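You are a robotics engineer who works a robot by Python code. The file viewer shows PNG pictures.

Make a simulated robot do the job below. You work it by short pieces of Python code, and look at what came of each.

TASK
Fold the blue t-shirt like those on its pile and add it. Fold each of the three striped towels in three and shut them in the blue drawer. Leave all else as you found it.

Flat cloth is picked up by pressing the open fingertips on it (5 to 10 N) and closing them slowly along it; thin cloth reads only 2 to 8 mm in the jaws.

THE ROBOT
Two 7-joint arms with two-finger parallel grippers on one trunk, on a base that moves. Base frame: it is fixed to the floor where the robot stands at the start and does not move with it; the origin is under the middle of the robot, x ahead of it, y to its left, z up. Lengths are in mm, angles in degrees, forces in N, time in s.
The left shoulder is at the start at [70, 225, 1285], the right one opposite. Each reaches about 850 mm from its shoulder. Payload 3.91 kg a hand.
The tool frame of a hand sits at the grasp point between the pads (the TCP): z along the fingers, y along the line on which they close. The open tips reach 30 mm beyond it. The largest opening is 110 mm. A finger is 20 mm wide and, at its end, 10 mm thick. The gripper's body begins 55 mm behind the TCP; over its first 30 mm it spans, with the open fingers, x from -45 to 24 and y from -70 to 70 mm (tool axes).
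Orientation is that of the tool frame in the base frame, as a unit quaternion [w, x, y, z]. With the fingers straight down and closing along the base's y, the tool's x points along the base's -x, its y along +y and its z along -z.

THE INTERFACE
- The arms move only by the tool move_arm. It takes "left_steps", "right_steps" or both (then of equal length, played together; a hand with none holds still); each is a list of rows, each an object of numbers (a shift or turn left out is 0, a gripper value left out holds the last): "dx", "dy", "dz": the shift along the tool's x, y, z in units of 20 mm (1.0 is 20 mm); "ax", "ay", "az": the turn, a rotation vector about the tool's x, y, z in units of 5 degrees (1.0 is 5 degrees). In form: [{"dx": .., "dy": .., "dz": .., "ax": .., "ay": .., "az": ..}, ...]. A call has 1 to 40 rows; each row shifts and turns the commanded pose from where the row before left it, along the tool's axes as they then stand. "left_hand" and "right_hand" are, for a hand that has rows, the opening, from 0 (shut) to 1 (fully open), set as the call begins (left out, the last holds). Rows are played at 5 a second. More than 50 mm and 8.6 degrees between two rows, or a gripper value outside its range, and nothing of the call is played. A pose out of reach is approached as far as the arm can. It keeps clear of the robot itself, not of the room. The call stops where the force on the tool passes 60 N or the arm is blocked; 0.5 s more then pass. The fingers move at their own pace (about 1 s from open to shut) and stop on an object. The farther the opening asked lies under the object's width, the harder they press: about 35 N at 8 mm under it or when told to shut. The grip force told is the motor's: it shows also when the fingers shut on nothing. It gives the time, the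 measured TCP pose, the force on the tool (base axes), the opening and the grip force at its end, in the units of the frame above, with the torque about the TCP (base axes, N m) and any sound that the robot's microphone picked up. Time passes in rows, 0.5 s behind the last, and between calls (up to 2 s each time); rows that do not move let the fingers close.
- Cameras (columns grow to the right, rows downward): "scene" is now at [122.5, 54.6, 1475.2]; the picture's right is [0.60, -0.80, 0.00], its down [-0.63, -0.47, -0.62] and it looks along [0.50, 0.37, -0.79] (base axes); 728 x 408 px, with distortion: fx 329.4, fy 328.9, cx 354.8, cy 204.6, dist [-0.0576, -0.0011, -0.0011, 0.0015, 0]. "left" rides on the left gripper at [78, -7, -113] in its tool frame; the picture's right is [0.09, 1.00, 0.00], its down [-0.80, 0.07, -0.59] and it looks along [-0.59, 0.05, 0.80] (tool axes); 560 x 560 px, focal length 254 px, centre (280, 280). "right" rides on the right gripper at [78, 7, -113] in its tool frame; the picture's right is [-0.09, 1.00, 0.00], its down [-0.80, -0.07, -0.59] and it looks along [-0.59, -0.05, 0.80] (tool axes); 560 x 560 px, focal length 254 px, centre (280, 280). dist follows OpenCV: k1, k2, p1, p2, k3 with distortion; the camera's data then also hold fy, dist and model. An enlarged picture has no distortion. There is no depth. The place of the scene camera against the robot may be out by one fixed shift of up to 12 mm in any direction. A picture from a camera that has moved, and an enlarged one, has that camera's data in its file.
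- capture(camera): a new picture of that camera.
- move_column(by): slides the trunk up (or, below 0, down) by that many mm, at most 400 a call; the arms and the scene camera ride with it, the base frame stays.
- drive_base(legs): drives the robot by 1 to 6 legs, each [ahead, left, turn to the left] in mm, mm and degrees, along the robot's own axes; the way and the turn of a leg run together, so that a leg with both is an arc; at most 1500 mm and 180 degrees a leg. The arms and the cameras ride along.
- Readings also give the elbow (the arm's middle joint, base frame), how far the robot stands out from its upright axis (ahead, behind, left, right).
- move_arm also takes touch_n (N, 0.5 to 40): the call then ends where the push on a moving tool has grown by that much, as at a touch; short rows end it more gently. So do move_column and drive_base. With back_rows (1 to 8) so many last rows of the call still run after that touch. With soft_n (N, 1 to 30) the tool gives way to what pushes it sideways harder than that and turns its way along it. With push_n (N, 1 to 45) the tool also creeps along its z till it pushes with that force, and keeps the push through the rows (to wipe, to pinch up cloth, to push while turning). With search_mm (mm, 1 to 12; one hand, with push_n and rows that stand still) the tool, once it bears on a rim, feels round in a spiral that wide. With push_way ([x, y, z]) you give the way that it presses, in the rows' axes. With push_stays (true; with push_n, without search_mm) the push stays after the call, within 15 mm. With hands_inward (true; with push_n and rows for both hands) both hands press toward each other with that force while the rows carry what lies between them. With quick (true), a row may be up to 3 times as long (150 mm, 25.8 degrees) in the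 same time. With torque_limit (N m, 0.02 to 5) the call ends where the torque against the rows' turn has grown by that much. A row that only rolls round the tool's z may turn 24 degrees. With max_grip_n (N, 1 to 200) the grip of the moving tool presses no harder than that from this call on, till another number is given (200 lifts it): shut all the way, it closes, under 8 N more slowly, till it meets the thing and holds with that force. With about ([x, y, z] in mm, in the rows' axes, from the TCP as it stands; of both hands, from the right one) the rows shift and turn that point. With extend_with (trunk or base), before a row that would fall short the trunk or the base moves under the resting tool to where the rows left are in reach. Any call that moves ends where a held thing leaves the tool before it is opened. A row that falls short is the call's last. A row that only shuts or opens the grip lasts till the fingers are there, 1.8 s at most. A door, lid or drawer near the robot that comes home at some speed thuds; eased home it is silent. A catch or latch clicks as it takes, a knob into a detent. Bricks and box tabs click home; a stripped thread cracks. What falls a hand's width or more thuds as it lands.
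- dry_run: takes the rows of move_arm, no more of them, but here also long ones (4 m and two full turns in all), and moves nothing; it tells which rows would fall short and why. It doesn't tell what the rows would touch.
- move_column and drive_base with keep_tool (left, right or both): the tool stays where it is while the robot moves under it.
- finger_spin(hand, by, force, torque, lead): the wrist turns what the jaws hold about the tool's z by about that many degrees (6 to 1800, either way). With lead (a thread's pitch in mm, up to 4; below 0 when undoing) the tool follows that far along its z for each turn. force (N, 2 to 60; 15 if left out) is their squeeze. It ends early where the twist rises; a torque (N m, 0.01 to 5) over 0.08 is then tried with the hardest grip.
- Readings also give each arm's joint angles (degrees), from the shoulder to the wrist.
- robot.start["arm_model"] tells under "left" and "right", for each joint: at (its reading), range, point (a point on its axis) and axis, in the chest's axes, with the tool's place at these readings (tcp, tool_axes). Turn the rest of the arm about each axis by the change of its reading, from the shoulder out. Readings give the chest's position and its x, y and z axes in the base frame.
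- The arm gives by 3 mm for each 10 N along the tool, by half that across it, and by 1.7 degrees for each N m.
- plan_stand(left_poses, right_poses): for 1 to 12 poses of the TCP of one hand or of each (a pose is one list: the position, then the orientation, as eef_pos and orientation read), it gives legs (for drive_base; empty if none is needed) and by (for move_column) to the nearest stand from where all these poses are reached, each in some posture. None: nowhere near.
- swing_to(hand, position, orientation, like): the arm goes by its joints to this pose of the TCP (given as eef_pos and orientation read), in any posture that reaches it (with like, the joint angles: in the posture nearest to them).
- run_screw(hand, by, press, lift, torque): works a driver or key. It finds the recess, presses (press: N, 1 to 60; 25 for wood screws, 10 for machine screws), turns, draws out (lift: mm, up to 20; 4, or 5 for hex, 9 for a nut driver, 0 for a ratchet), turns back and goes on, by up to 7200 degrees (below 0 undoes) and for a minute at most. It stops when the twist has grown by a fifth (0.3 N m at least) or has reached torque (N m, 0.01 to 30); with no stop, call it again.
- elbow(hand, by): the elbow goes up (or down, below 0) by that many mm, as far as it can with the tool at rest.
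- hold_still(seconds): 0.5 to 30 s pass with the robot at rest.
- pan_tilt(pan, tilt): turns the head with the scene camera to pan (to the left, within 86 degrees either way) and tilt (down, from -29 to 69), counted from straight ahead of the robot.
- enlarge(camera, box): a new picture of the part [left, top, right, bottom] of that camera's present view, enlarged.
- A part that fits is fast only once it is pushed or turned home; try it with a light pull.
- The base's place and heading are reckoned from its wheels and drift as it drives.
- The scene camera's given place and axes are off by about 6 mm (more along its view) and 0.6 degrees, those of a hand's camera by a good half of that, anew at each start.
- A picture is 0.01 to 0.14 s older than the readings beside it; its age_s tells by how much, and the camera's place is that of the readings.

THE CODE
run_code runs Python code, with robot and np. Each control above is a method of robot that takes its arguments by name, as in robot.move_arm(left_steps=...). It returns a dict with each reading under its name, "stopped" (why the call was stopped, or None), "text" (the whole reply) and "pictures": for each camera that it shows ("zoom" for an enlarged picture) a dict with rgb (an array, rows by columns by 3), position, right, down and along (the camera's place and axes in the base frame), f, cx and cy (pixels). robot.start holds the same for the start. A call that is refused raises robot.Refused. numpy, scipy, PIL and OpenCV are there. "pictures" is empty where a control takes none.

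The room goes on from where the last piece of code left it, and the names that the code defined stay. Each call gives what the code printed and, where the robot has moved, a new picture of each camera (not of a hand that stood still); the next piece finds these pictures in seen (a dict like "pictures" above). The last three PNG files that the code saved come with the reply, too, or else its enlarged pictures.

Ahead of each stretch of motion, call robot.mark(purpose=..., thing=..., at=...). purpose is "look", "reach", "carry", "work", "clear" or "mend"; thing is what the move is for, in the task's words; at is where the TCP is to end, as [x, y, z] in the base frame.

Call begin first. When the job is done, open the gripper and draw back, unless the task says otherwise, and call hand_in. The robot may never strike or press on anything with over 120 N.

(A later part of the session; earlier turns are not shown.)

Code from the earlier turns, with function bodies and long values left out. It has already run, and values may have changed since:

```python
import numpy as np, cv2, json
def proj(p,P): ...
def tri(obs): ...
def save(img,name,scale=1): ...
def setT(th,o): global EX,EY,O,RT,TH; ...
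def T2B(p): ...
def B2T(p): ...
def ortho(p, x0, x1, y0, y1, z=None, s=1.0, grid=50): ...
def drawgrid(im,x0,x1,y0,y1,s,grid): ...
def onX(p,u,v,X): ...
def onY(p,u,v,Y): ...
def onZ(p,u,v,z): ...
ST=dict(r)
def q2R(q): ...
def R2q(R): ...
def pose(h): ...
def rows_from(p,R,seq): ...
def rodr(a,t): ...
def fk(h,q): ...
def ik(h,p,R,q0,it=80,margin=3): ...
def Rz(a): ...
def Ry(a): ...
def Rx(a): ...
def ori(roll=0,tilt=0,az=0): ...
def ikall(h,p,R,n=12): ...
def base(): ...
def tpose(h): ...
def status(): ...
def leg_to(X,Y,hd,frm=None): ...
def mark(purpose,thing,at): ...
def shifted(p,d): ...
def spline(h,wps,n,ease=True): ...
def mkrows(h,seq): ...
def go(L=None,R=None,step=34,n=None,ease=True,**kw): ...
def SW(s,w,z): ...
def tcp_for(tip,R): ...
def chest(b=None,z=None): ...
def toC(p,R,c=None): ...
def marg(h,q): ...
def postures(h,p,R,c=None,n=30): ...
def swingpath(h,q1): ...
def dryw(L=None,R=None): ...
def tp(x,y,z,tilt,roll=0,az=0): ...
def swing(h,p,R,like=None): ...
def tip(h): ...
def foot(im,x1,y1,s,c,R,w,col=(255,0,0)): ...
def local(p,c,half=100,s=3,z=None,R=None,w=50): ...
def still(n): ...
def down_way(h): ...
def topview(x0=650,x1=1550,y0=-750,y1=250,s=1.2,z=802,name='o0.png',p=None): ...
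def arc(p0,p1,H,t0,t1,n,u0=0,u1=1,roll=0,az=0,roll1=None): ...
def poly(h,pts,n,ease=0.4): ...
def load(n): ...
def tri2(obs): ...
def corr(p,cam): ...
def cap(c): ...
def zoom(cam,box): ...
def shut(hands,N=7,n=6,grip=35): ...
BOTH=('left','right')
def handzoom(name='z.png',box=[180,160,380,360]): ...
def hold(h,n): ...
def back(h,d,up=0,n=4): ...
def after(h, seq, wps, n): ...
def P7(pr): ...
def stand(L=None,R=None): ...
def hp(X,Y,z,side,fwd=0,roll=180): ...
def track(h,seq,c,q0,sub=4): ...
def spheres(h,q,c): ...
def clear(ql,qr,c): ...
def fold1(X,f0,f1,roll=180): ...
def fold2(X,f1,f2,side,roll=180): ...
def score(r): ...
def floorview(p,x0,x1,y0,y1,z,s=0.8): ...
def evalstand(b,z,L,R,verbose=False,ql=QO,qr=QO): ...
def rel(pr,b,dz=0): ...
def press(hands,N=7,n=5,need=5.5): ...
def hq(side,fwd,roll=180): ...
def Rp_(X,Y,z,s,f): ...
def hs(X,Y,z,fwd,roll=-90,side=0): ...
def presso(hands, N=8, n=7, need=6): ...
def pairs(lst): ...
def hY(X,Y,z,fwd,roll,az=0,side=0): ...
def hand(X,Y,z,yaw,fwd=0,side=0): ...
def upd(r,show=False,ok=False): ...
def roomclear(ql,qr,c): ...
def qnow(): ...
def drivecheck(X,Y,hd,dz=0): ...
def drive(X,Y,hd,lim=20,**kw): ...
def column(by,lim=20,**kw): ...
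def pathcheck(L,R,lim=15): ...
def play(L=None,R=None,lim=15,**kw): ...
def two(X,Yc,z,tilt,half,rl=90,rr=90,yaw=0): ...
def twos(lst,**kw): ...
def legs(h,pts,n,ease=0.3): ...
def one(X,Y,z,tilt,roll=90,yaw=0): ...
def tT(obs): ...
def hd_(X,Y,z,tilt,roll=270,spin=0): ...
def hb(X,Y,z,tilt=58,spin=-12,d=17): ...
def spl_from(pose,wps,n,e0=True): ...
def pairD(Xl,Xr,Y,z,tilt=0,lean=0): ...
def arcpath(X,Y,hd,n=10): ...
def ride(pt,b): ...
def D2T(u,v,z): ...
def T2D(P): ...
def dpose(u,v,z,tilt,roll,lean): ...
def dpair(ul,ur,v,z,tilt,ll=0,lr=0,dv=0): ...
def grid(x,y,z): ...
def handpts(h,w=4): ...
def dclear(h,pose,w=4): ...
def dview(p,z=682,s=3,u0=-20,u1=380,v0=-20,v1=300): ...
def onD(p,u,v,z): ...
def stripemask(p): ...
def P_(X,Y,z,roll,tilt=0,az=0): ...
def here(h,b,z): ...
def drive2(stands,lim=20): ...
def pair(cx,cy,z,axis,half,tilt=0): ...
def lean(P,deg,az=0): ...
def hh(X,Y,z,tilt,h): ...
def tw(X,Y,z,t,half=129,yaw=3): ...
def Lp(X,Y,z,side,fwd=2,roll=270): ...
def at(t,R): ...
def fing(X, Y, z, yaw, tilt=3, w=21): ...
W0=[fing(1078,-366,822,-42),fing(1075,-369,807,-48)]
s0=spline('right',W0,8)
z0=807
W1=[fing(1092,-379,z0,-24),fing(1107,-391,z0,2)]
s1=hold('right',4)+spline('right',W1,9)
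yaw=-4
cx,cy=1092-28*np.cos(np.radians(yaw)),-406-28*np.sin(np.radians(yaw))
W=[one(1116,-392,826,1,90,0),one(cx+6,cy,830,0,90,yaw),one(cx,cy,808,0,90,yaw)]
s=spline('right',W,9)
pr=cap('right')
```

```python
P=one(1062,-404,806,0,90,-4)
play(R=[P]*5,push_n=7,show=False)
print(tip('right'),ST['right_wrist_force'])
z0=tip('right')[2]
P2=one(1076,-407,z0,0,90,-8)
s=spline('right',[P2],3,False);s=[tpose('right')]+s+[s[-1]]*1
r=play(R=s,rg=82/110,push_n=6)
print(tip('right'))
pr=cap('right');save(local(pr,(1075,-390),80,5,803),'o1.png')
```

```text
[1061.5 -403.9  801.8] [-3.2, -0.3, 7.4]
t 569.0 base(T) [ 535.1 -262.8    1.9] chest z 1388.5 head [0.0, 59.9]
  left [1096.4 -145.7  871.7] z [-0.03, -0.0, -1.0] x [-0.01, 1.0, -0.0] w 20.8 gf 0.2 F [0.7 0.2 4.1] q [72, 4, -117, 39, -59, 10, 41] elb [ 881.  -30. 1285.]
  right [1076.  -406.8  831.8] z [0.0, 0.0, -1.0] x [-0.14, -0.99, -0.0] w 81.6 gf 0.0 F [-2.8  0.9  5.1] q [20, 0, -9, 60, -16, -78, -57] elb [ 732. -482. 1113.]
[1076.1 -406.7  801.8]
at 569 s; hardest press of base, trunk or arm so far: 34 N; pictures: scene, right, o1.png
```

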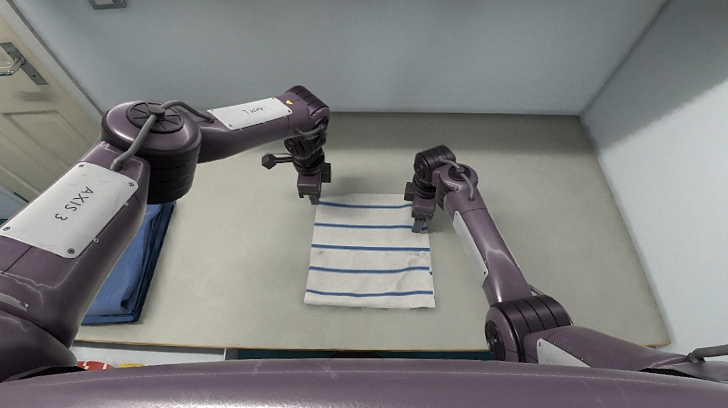

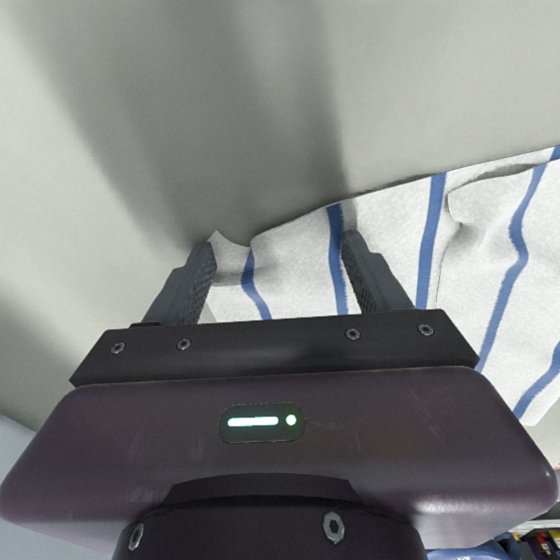

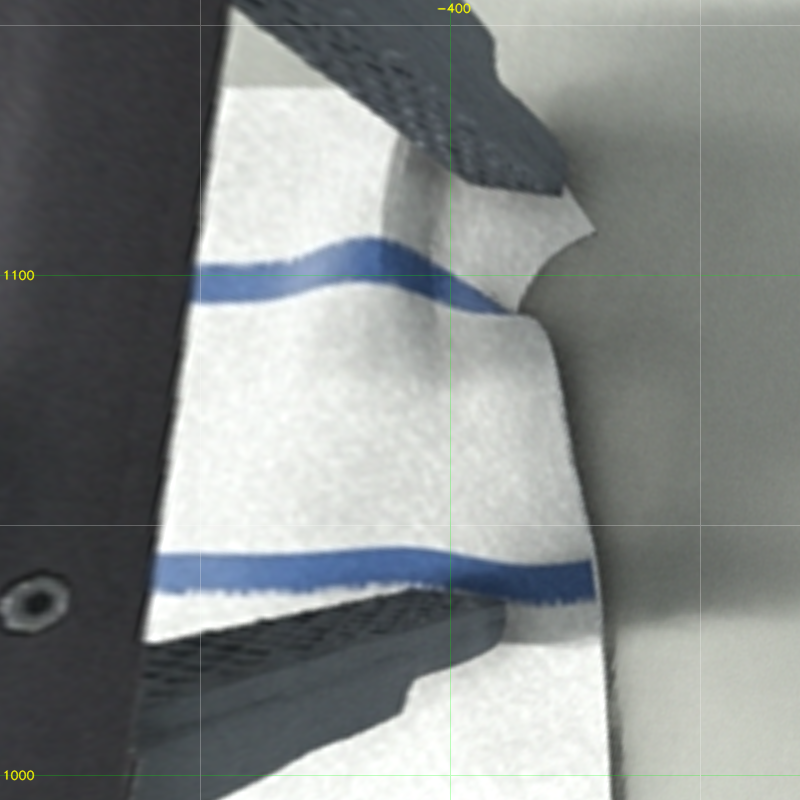

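```python
ps=cap('scene');pl=cap('left')
topview(750,1200,-520,-50,2.0,803,'o0.png',p=ps)
save(local(pl,(1090,-170),80,5,803),'o1.png')
L=spline('left',[hh(1112,-152,822,-1,'left'),hh(1112,-152,801,-1.8,'left')],5)
R=spline('right',[one(1085,-408,824,0,90,-6),one(1126,-414,822,-1),one(1126,-414,801,-1.8)],8)
dryw(L=L);dryw(R=R)
```

```text
DRY: every row is in reach
DRY: every row is in reach
at 569 s; hardest press of base, trunk or arm so far: 34 N; pictures: scene, o0.png, o1.png
```

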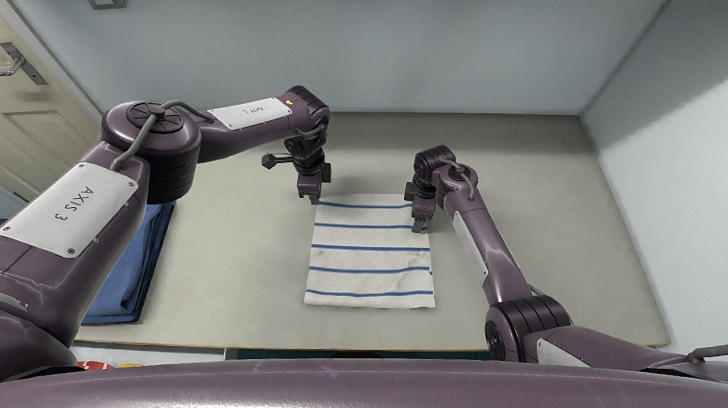

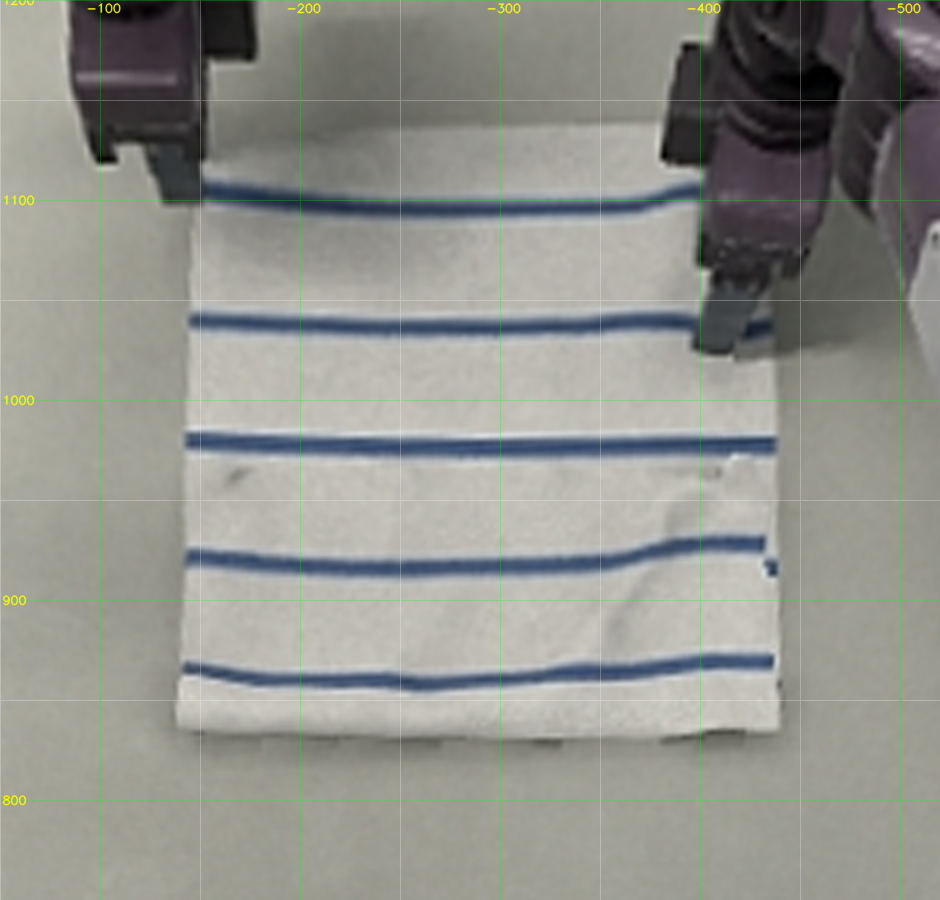

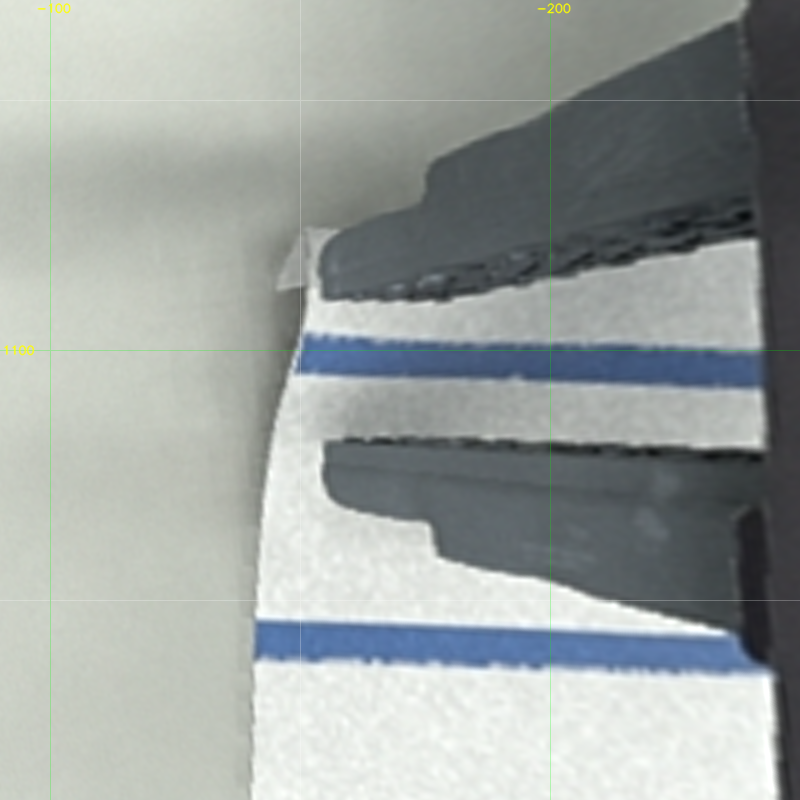

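```python
PL=hh(1116,-160,824,-1.8,'left');PR=one(1122,-414,824,-1.8,90,-5)
mark('reach','white striped towel: far corners',PR[0])
R=spline('right',[one(1080,-407,822,0,90,-7),one(1100,-411,829,-1,90,-6),PR],7)
L=spline('left',[PL],7)
play(L[:2],R[:2],show=False)
play(L[2:],R[2:],lg=0.365,rg=0.365)
pl=cap('left');pr=cap('right')
save(np.hstack([local(pl,(1110,-170),70,5,803),local(pr,(1110,-405),70,5,803)]),'o1.png')
```

```text
t 572.0 base(T) [ 535.1 -262.8    1.9] chest z 1388.5 head [0.0, 59.9]
  left [1118.1 -160.9  853.1] z [-0.04, -0.0, -1.0] x [0.0, 1.0, -0.0] w 39.8 gf 0.0 F [0.9 2.2 2.3] q [65, -13, -140, 12, -52, 34, 45] elb [ 858. -110. 1252.]
  right [1122.6 -414.5  854.1] z [-0.03, 0.0, -1.0] x [-0.09, -1.0, 0.0] w 40.0 gf 0.1 F [-2.1 -0.4  1.3] q [31, -1, -7, 47, -17, -79, -61] elb [ 785. -477. 1142.]
at 572 s; hardest press of base, trunk or arm so far: 34 N; pictures: scene, right, left, o1.png
```

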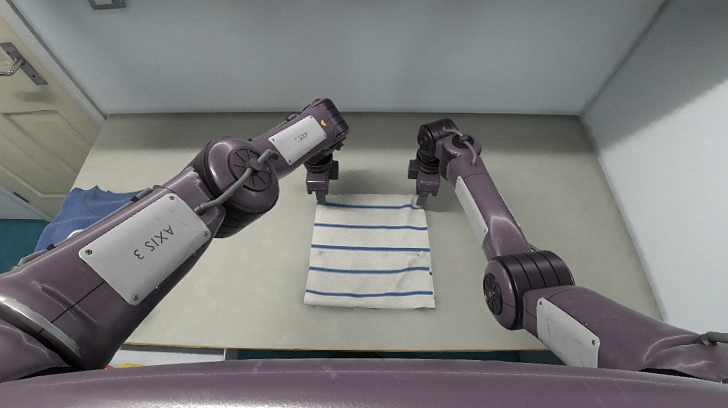

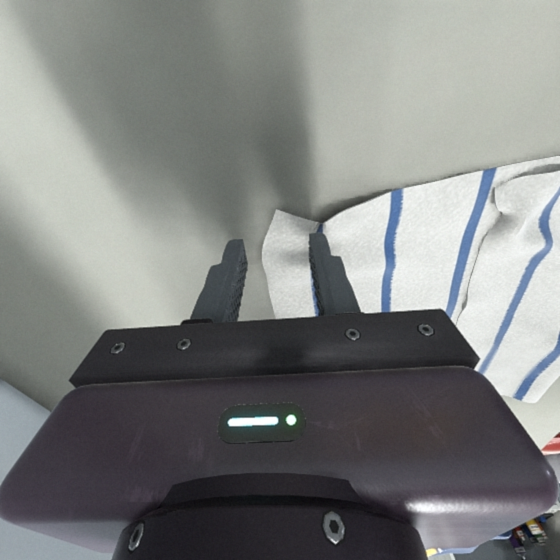

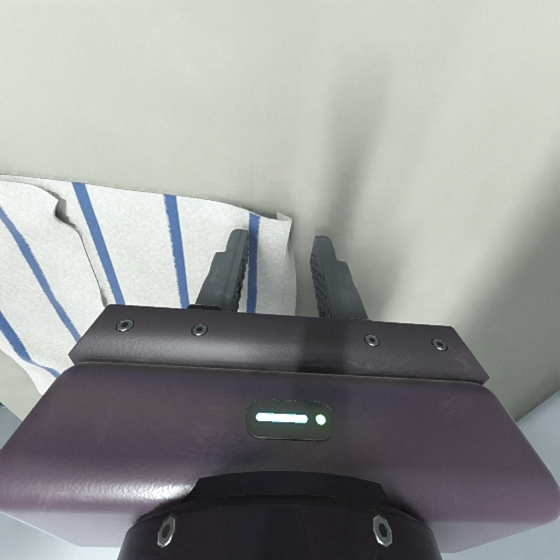

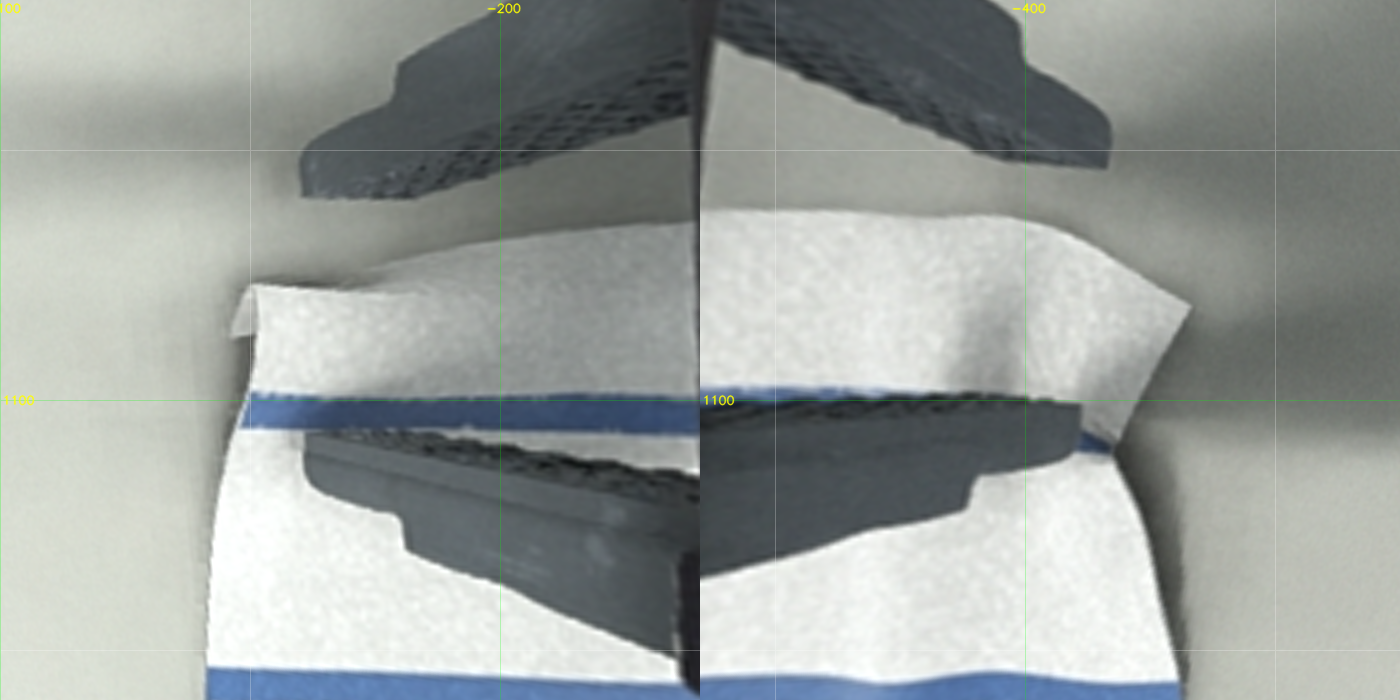

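```python
PL=hh(1115,-161,805,-1.8,'left');PR=one(1120,-413,805,-1.8,90,-20)
sL=spline('left',[PL,hh(1115,-161,800,-1.8,'left')],5);sR=spline('right',[PR,one(1120,-413,800,-1.8,90,-20)],5)
A=850
Ws=[tw(1075,-290,853,4,129,-1),tw(A+152,-290,905,14,129,-1),tw(A+82,-290,868,27,129,-1),tw(A+35,-290,821,36,129,-1)]
fL=spl_from(sL[-1],[w[0] for w in Ws],16);fR=spl_from(sR[-1],[w[1] for w in Ws],16)
dryw(sL+fL,sR+fR)
```

```text
DRY: left hand would fall short: row 4 (row 4: joint 3 at its end (1 is at the shoulder); short by 6.0 mm and 0.0 degrees; another posture of the arm reaches the last pose; with extend_with the robot looks for a place from which the rows are in reach)
at 572 s; hardest press of base, trunk or arm so far: 34 N; pictures: scene
```

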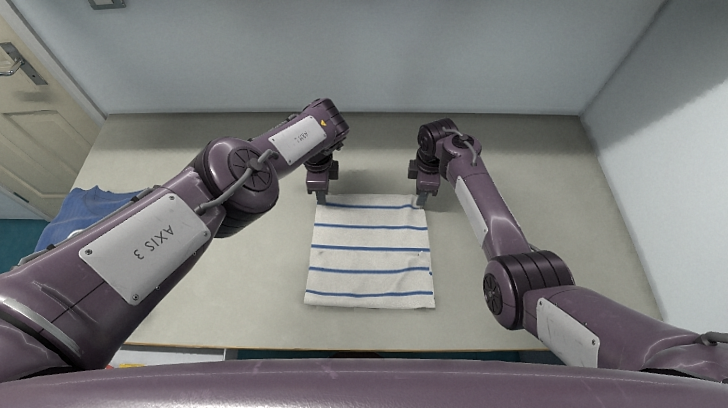

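```python
mark('reach','white striped towel: far corners',PR[0])
go(R=[one(1120,-413,824,-1.8,90,-20)],n=3,show=False)
column(-19)
print(tip('left'),tip('right'))
pl=cap('left');pr=cap('right')
save(np.hstack([local(pl,(1110,-170),70,5,803),local(pr,(1110,-405),70,5,803)]),'o1.png')
```

```text
column clearance [418.9 201.8 209.1]
t 574.5 base(T) [ 535.1 -262.8    1.9] chest z 1369.6 head [0.0, 59.9]
  left [1117.8 -161.1  834.5] z [-0.04, -0.0, -1.0] x [0.0, 1.0, -0.0] w 39.8 gf 0.1 F [ 0.7 -0.1  1.9] q [65, -13, -140, 12, -52, 34, 45] elb [ 857. -110. 1232.]
  right [1120.6 -412.5  835.5] z [-0.03, 0.01, -1.0] x [-0.34, -0.94, -0.0] w 40.0 gf 0.2 F [-1.   0.6  0.7] q [30, -2, -5, 49, -10, -80, -53] elb [ 778. -470. 1119.]
[1116.7 -161.2  804.5] [1119.7 -412.2  805.5]
at 575 s; hardest press of base, trunk or arm so far: 34 N; pictures: scene, right, left, o1.png
```

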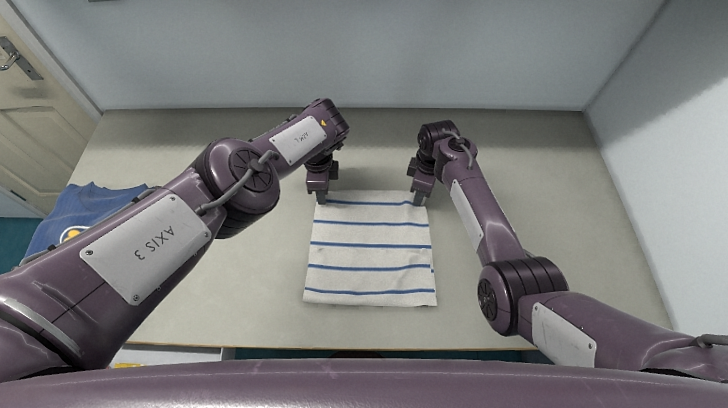

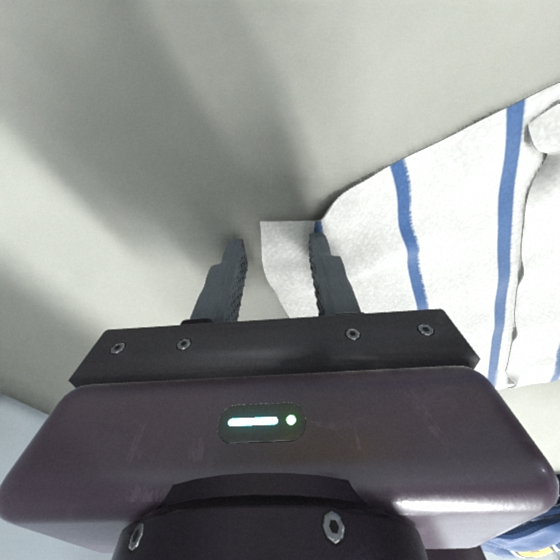

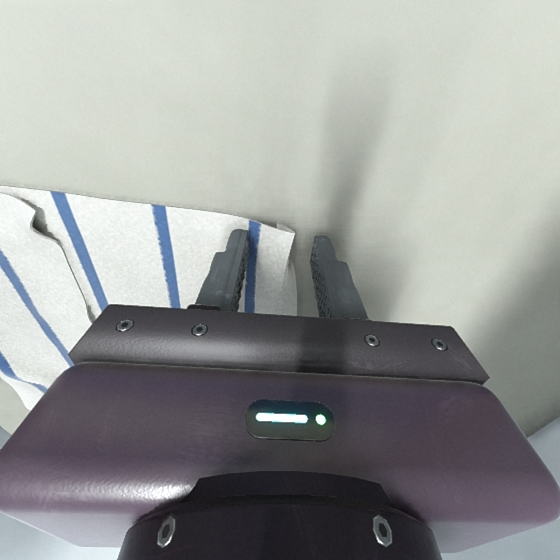

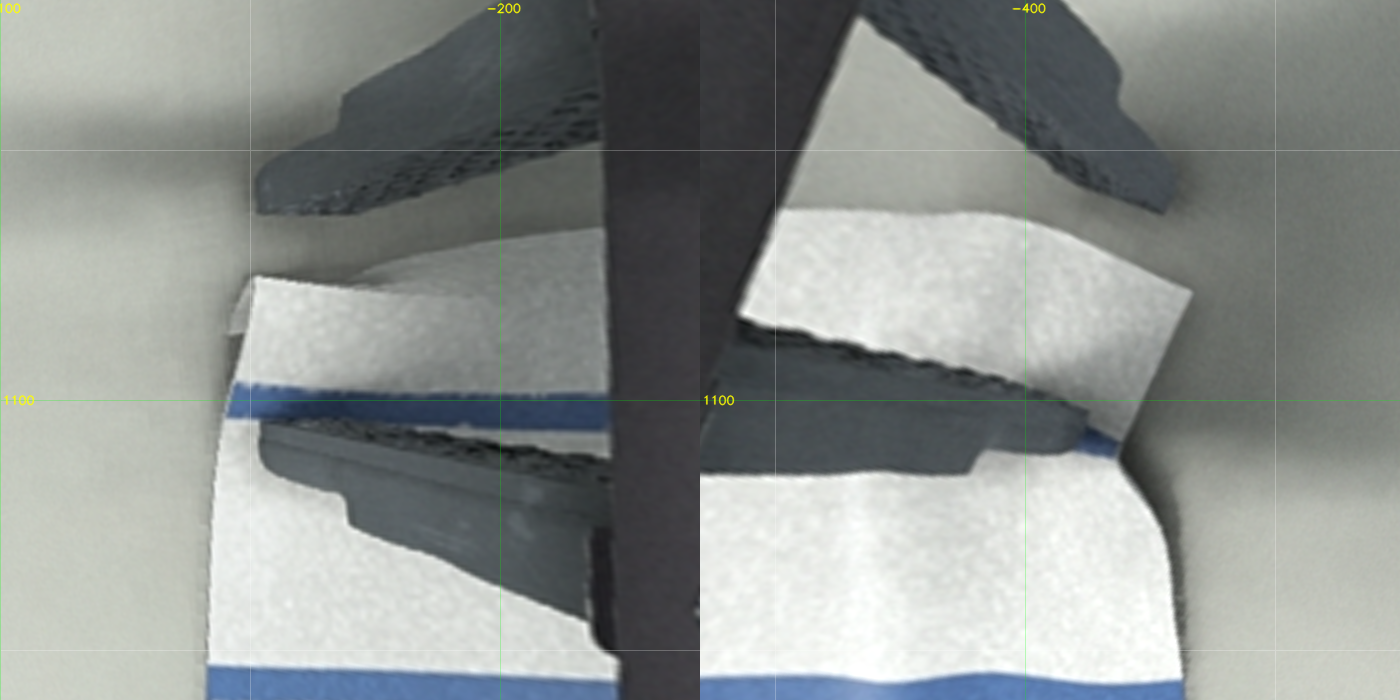

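```python
presso(BOTH,8,6,6)
upd(robot.move_arm(left_steps=still(6),right_steps=still(6),left_hand=0,right_hand=0,push_n=7,max_grip_n=45),True)
print(tip('left'),tip('right'))
handzoom()
```

```text
press [7.1, 9.5] [array([1116.6, -161.3,  801. ]), array([1120.6, -412.3,  801. ])] [[-0.21, 0.27, 0.08], [-0.36, 0.01, 0.14]]
t 578.4 base(T) [ 535.1 -262.8    1.9] chest z 1369.6 head [0.0, 59.9]
  left [1117.4 -160.9  831.4] z [-0.04, -0.0, -1.0] x [0.0, 1.0, -0.0] w 2.4 gf 34.8 F [2.8 1.9 4.7] q [64, -13, -144, 12, -49, 36, 49] elb [ 856. -111. 1230.]
  right [1121.2 -412.4  831.7] z [-0.03, 0.01, -1.0] x [-0.34, -0.94, -0.0] w 1.9 gf 35.0 F [-3.1  1.2  8.9] q [30, -2, -6, 47, -10, -79, -53] elb [ 781. -470. 1121.]
[1116.3 -161.   801.4] [1120.3 -412.   801.7]
at 578 s; hardest press of base, trunk or arm so far: 34 N; pictures: scene, right, left, z.png
```

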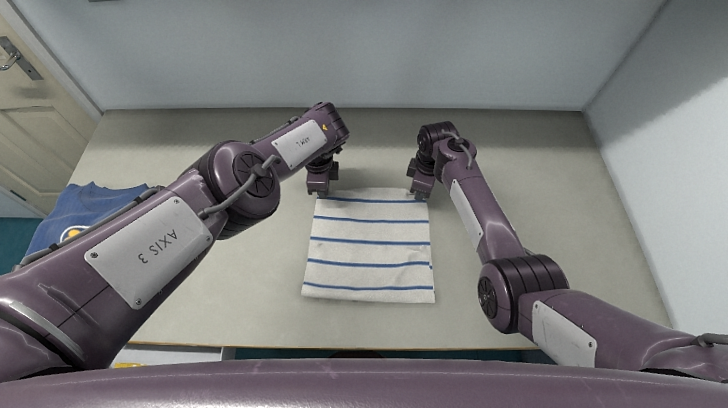

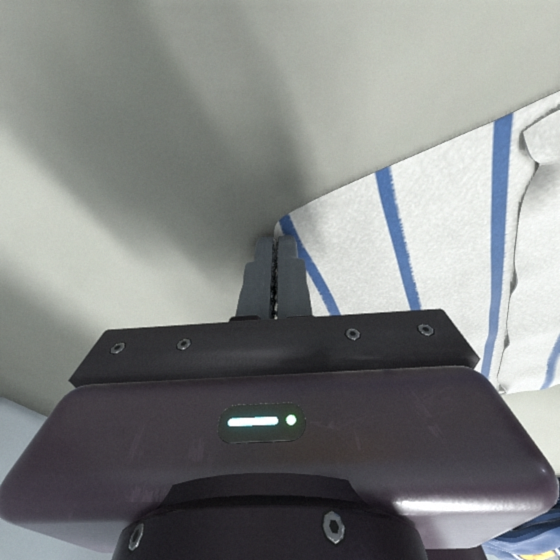

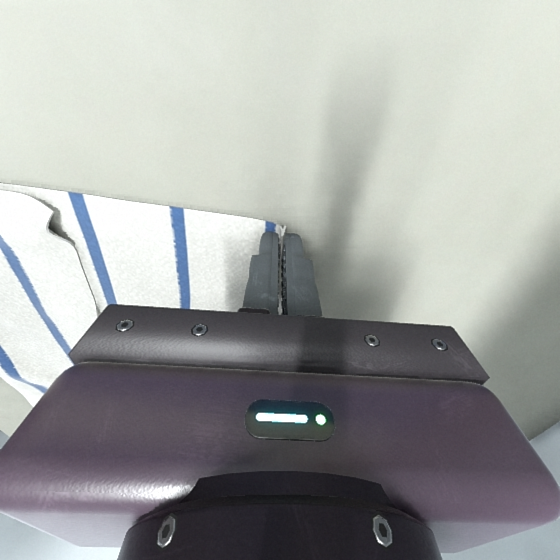

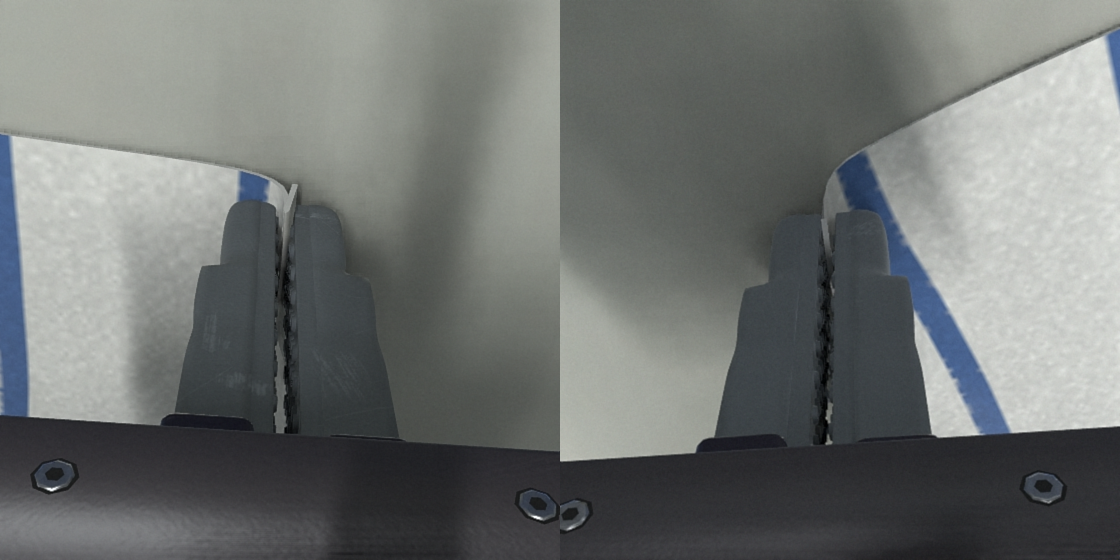

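```python
ps=cap('scene');pl=cap('left');pr=cap('right')
topview(750,1200,-520,-50,2.0,803,'o0.png',p=ps)
def orth(p,x0,x1,y0,y1,s,z): return ortho(p,x0,x1,y0,y1,z=z,s=s,grid=50)
a=orth(pl,820,1160,-290,-100,3,804);b=orth(pr,820,1160,-480,-290,3,804)
save(np.hstack([a,b]),'o1.png')
```

```text
at 578 s; hardest press of base, trunk or arm so far: 34 N; pictures: o0.png, o1.png
```

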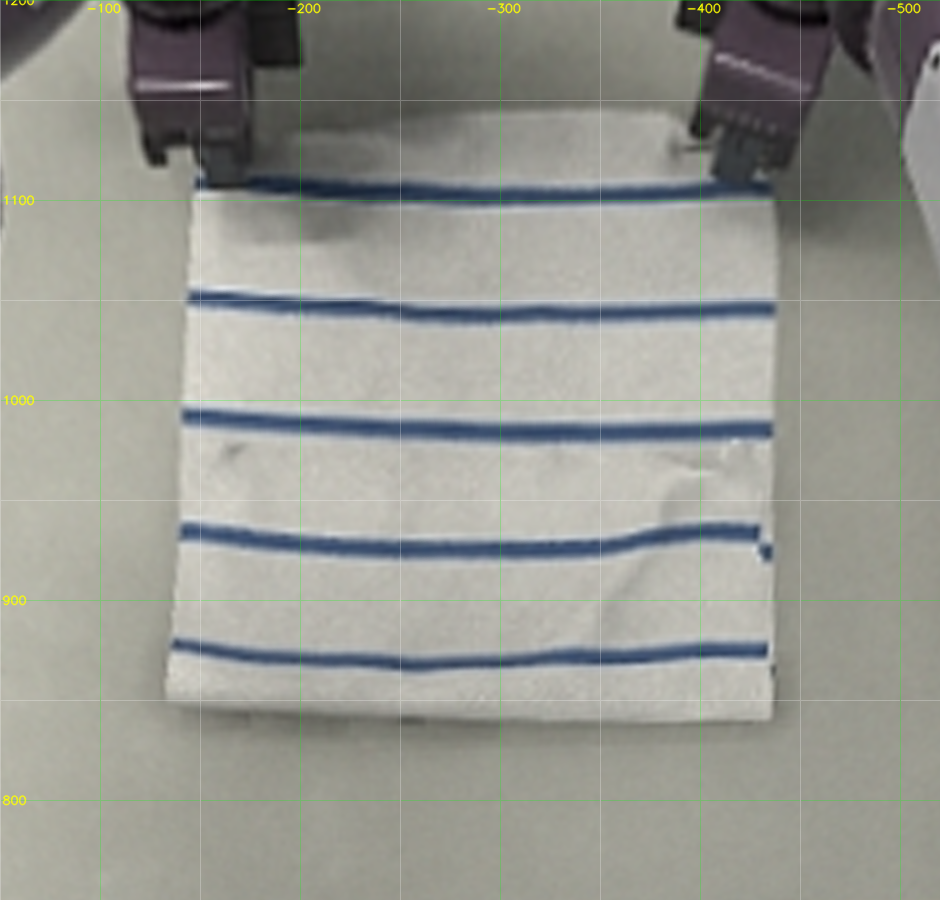

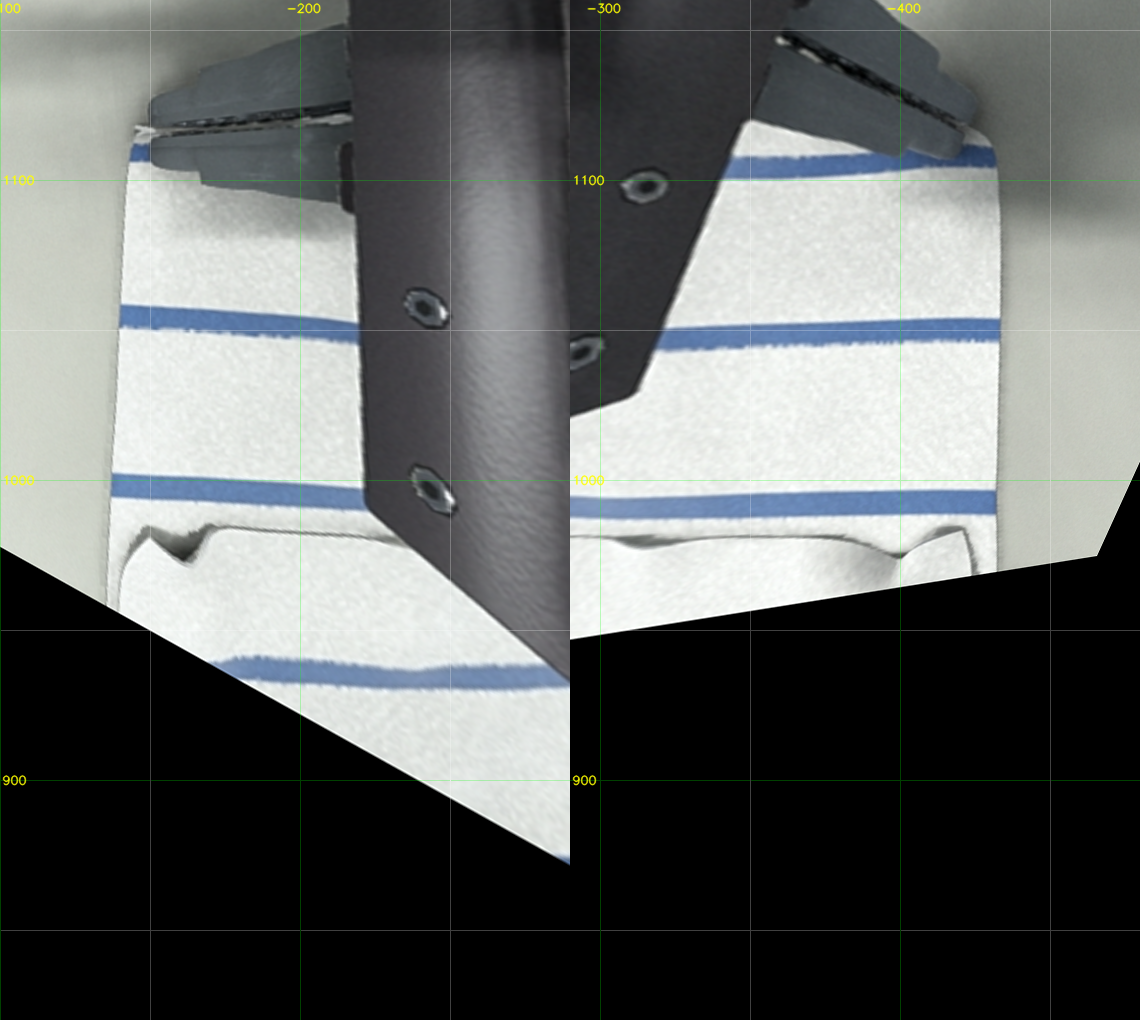

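```python
A=843
Ws=[tw(1078,-287,853,4,128,-1.3),tw(A+152,-286,905,14,128.5,-1.3),tw(A+82,-285,868,27,128.5,-1.3),tw(A+35,-284,821,36,128.5,-1.3)]
fL=spline('left',[w[0] for w in Ws],17);fR=spline('right',[w[1] for w in Ws],17)
if dryw(fL,fR):
    mark('work','white striped towel: second fold',Ws[-1][1][0])
    r=play(fL,fR)
    print(r['stopped'],tip('left'),tip('right'))
    ps=cap('scene');pl=cap('left');pr=cap('right')
    a=orth(pl,790,1060,-290,-100,3,812);b=orth(pr,790,1060,-480,-290,3,812)
    save(np.hstack([a,b]),'o1.png')
```

```text
DRY: every row is in reach
t 582.9 base(T) [ 535.1 -262.8    1.9] chest z 1369.9 head [0.0, 59.9]
  left [ 862.8 -155.2  844.4] z [0.59, -0.01, -0.81] x [0.02, 1.0, 0.0] w 2.4 gf 35.0 F [2.2 2.4 2.5] q [71, 20, -144, 109, -16, -68, 62] elb [ 863.   59. 1263.]
  right [ 857.5 -411.9  842. ] z [0.58, -0.02, -0.81] x [-0.03, -1.0, 0.0] w 1.9 gf 34.9 F [-1.7  1.2 -0.7] q [-6, 45, -70, 110, 44, -50, -49] elb [ 603. -686. 1144.]
None [ 880.4 -155.4  820.1] [ 875.  -412.4  817.7]
at 583 s; hardest press of base, trunk or arm so far: 34 N; pictures: scene, right, left, o1.png
```

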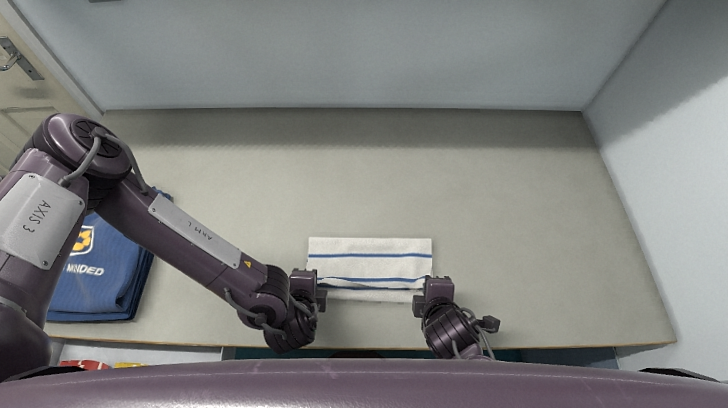

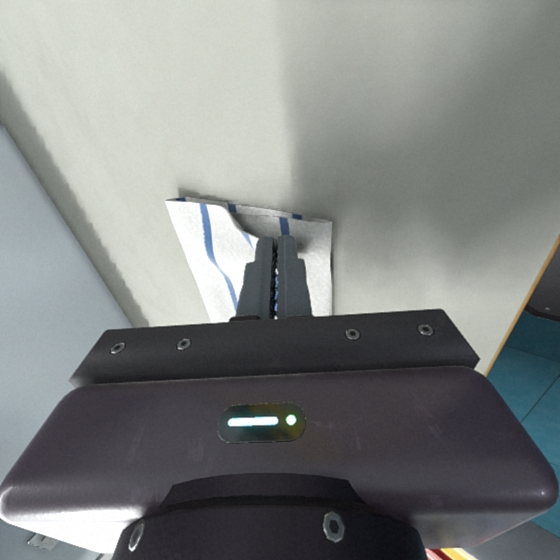

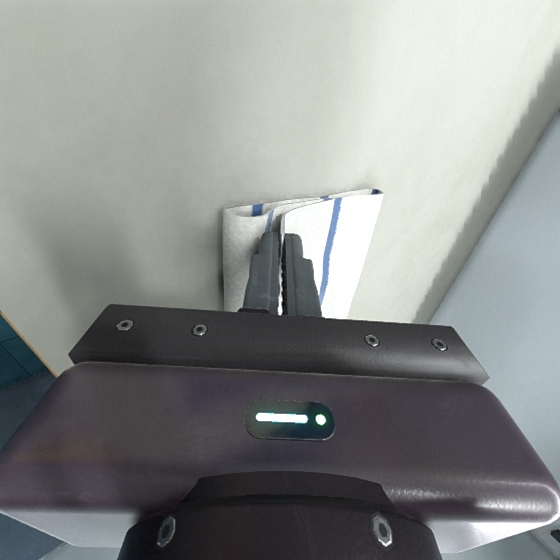

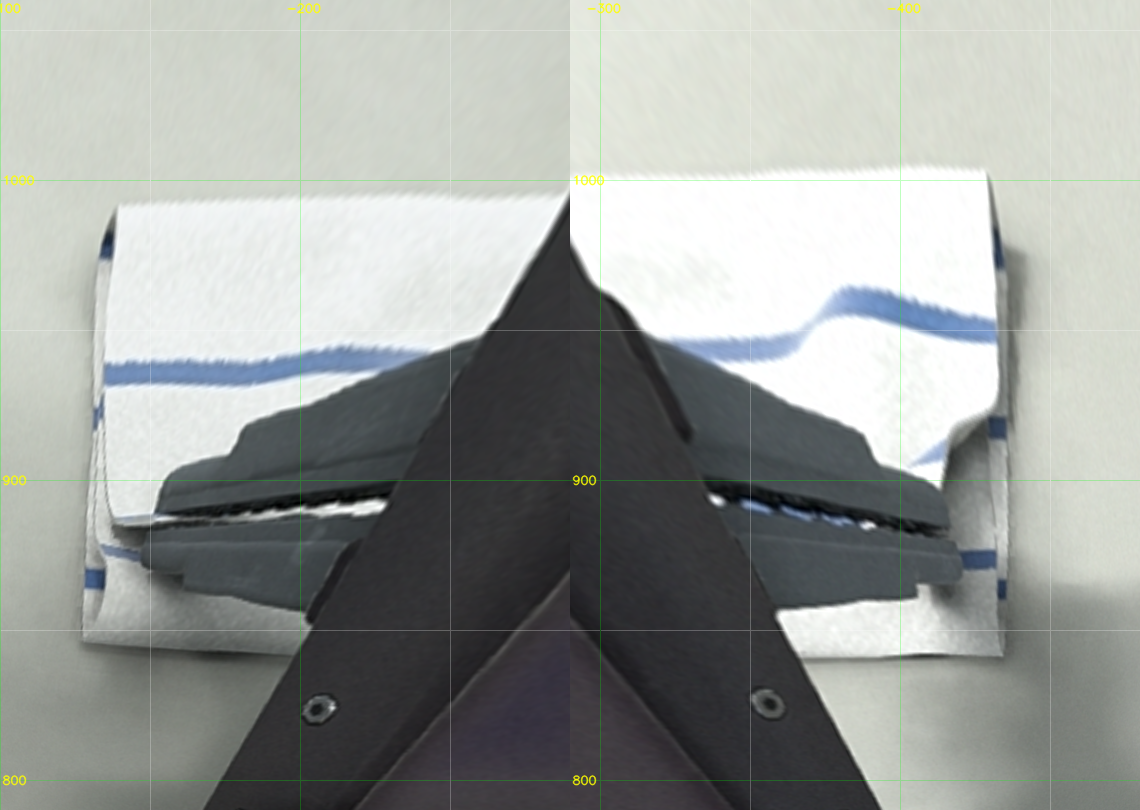

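```python
handzoom('z.png',[150,150,400,400])
z=zoom('scene',[280,215,460,330]);save(z['rgb'],'z2.png')
```

```text
at 583 s; hardest press of base, trunk or arm so far: 34 N; pictures: z.png, z2.png
```

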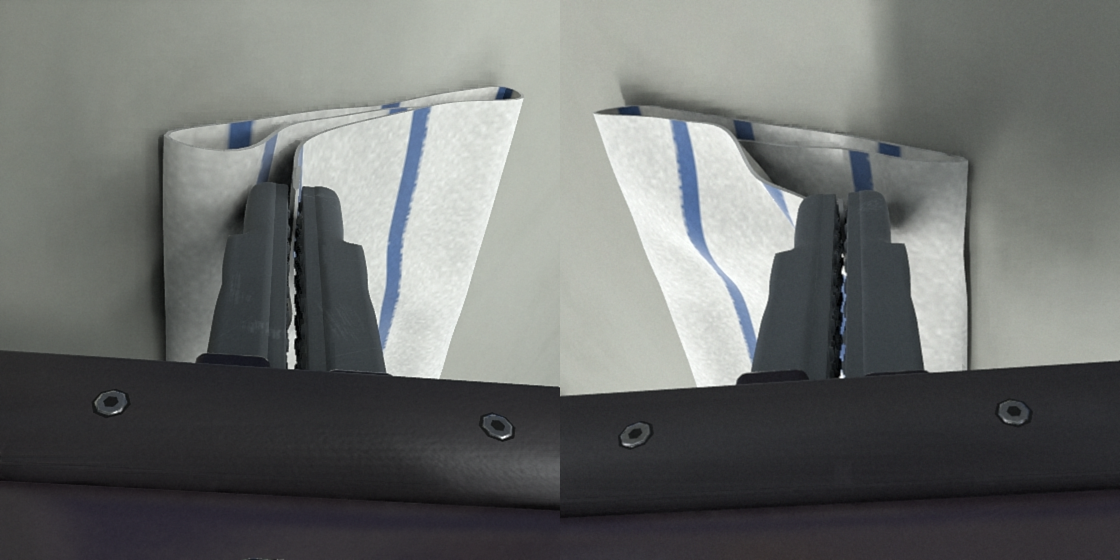

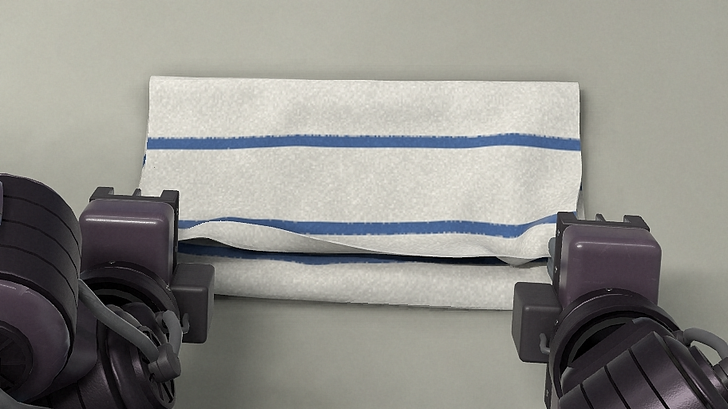

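```python
tl,tr=tip('left'),tip('right')
mark('work','white striped towel: second fold',[875,-417,820])
go(R=[one(875,-416,820,36,90,13)],n=3,show=False)
wl=[one(880,-155.4,819,36,270,-1.3),one(844,-155,819,36,270,-1.3)]
wr=[one(875,-416,819,36,90,13),one(839,-417,819,36,90,5)]
H=tw(A+15,-284,848,6,116,-1.3)
mid=tw(A-12,-284,840,24,124,-1.3)
L=hold('left',1)+spline('left',[wl[0]],3)+spl_from(wl[0],[wl[1],mid[0],H[0]],11)
R=hold('right',1)+spline('right',[wr[0]],3)+spl_from(wr[0],[wr[1],mid[1],H[1]],11)
if dryw(L,R):
    mark('clear','white striped towel',H[1][0])
    r=play(L,R,lg=0.19,rg=0.19)
    ps=cap('scene');pl=cap('left');pr=cap('right')
    a=orth(pl,790,1060,-290,-100,3,812);b=orth(pr,790,1060,-480,-290,3,812)
    save(np.hstack([a,b]),'o1.png')
    z=zoom('scene',[280,215,460,330]);save(z['rgb'],'z2.png')
```

```text
DRY: every row is in reach
t 588.1 base(T) [ 535.1 -262.8    1.9] chest z 1369.5 head [0.0, 59.9]
  left [ 856.5 -167.   877.6] z [0.11, -0.01, -0.99] x [0.03, 1.0, -0.0] w 20.4 gf 0.1 F [2.3 1.2 2.1] q [50, 34, -92, 107, -69, -44, 61] elb [ 793.  120. 1203.]
  right [ 851.  -400.1  877.8] z [0.11, -0.0, -0.99] x [-0.02, -1.0, 0.0] w 20.8 gf 0.1 F [-1.8  1.8 -0.2] q [-24, 14, -16, 117, -24, -83, -43] elb [ 511. -558. 1096.]
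at 588 s; hardest press of base, trunk or arm so far: 34 N; pictures: scene, right, left, o1.png, z2.png
```

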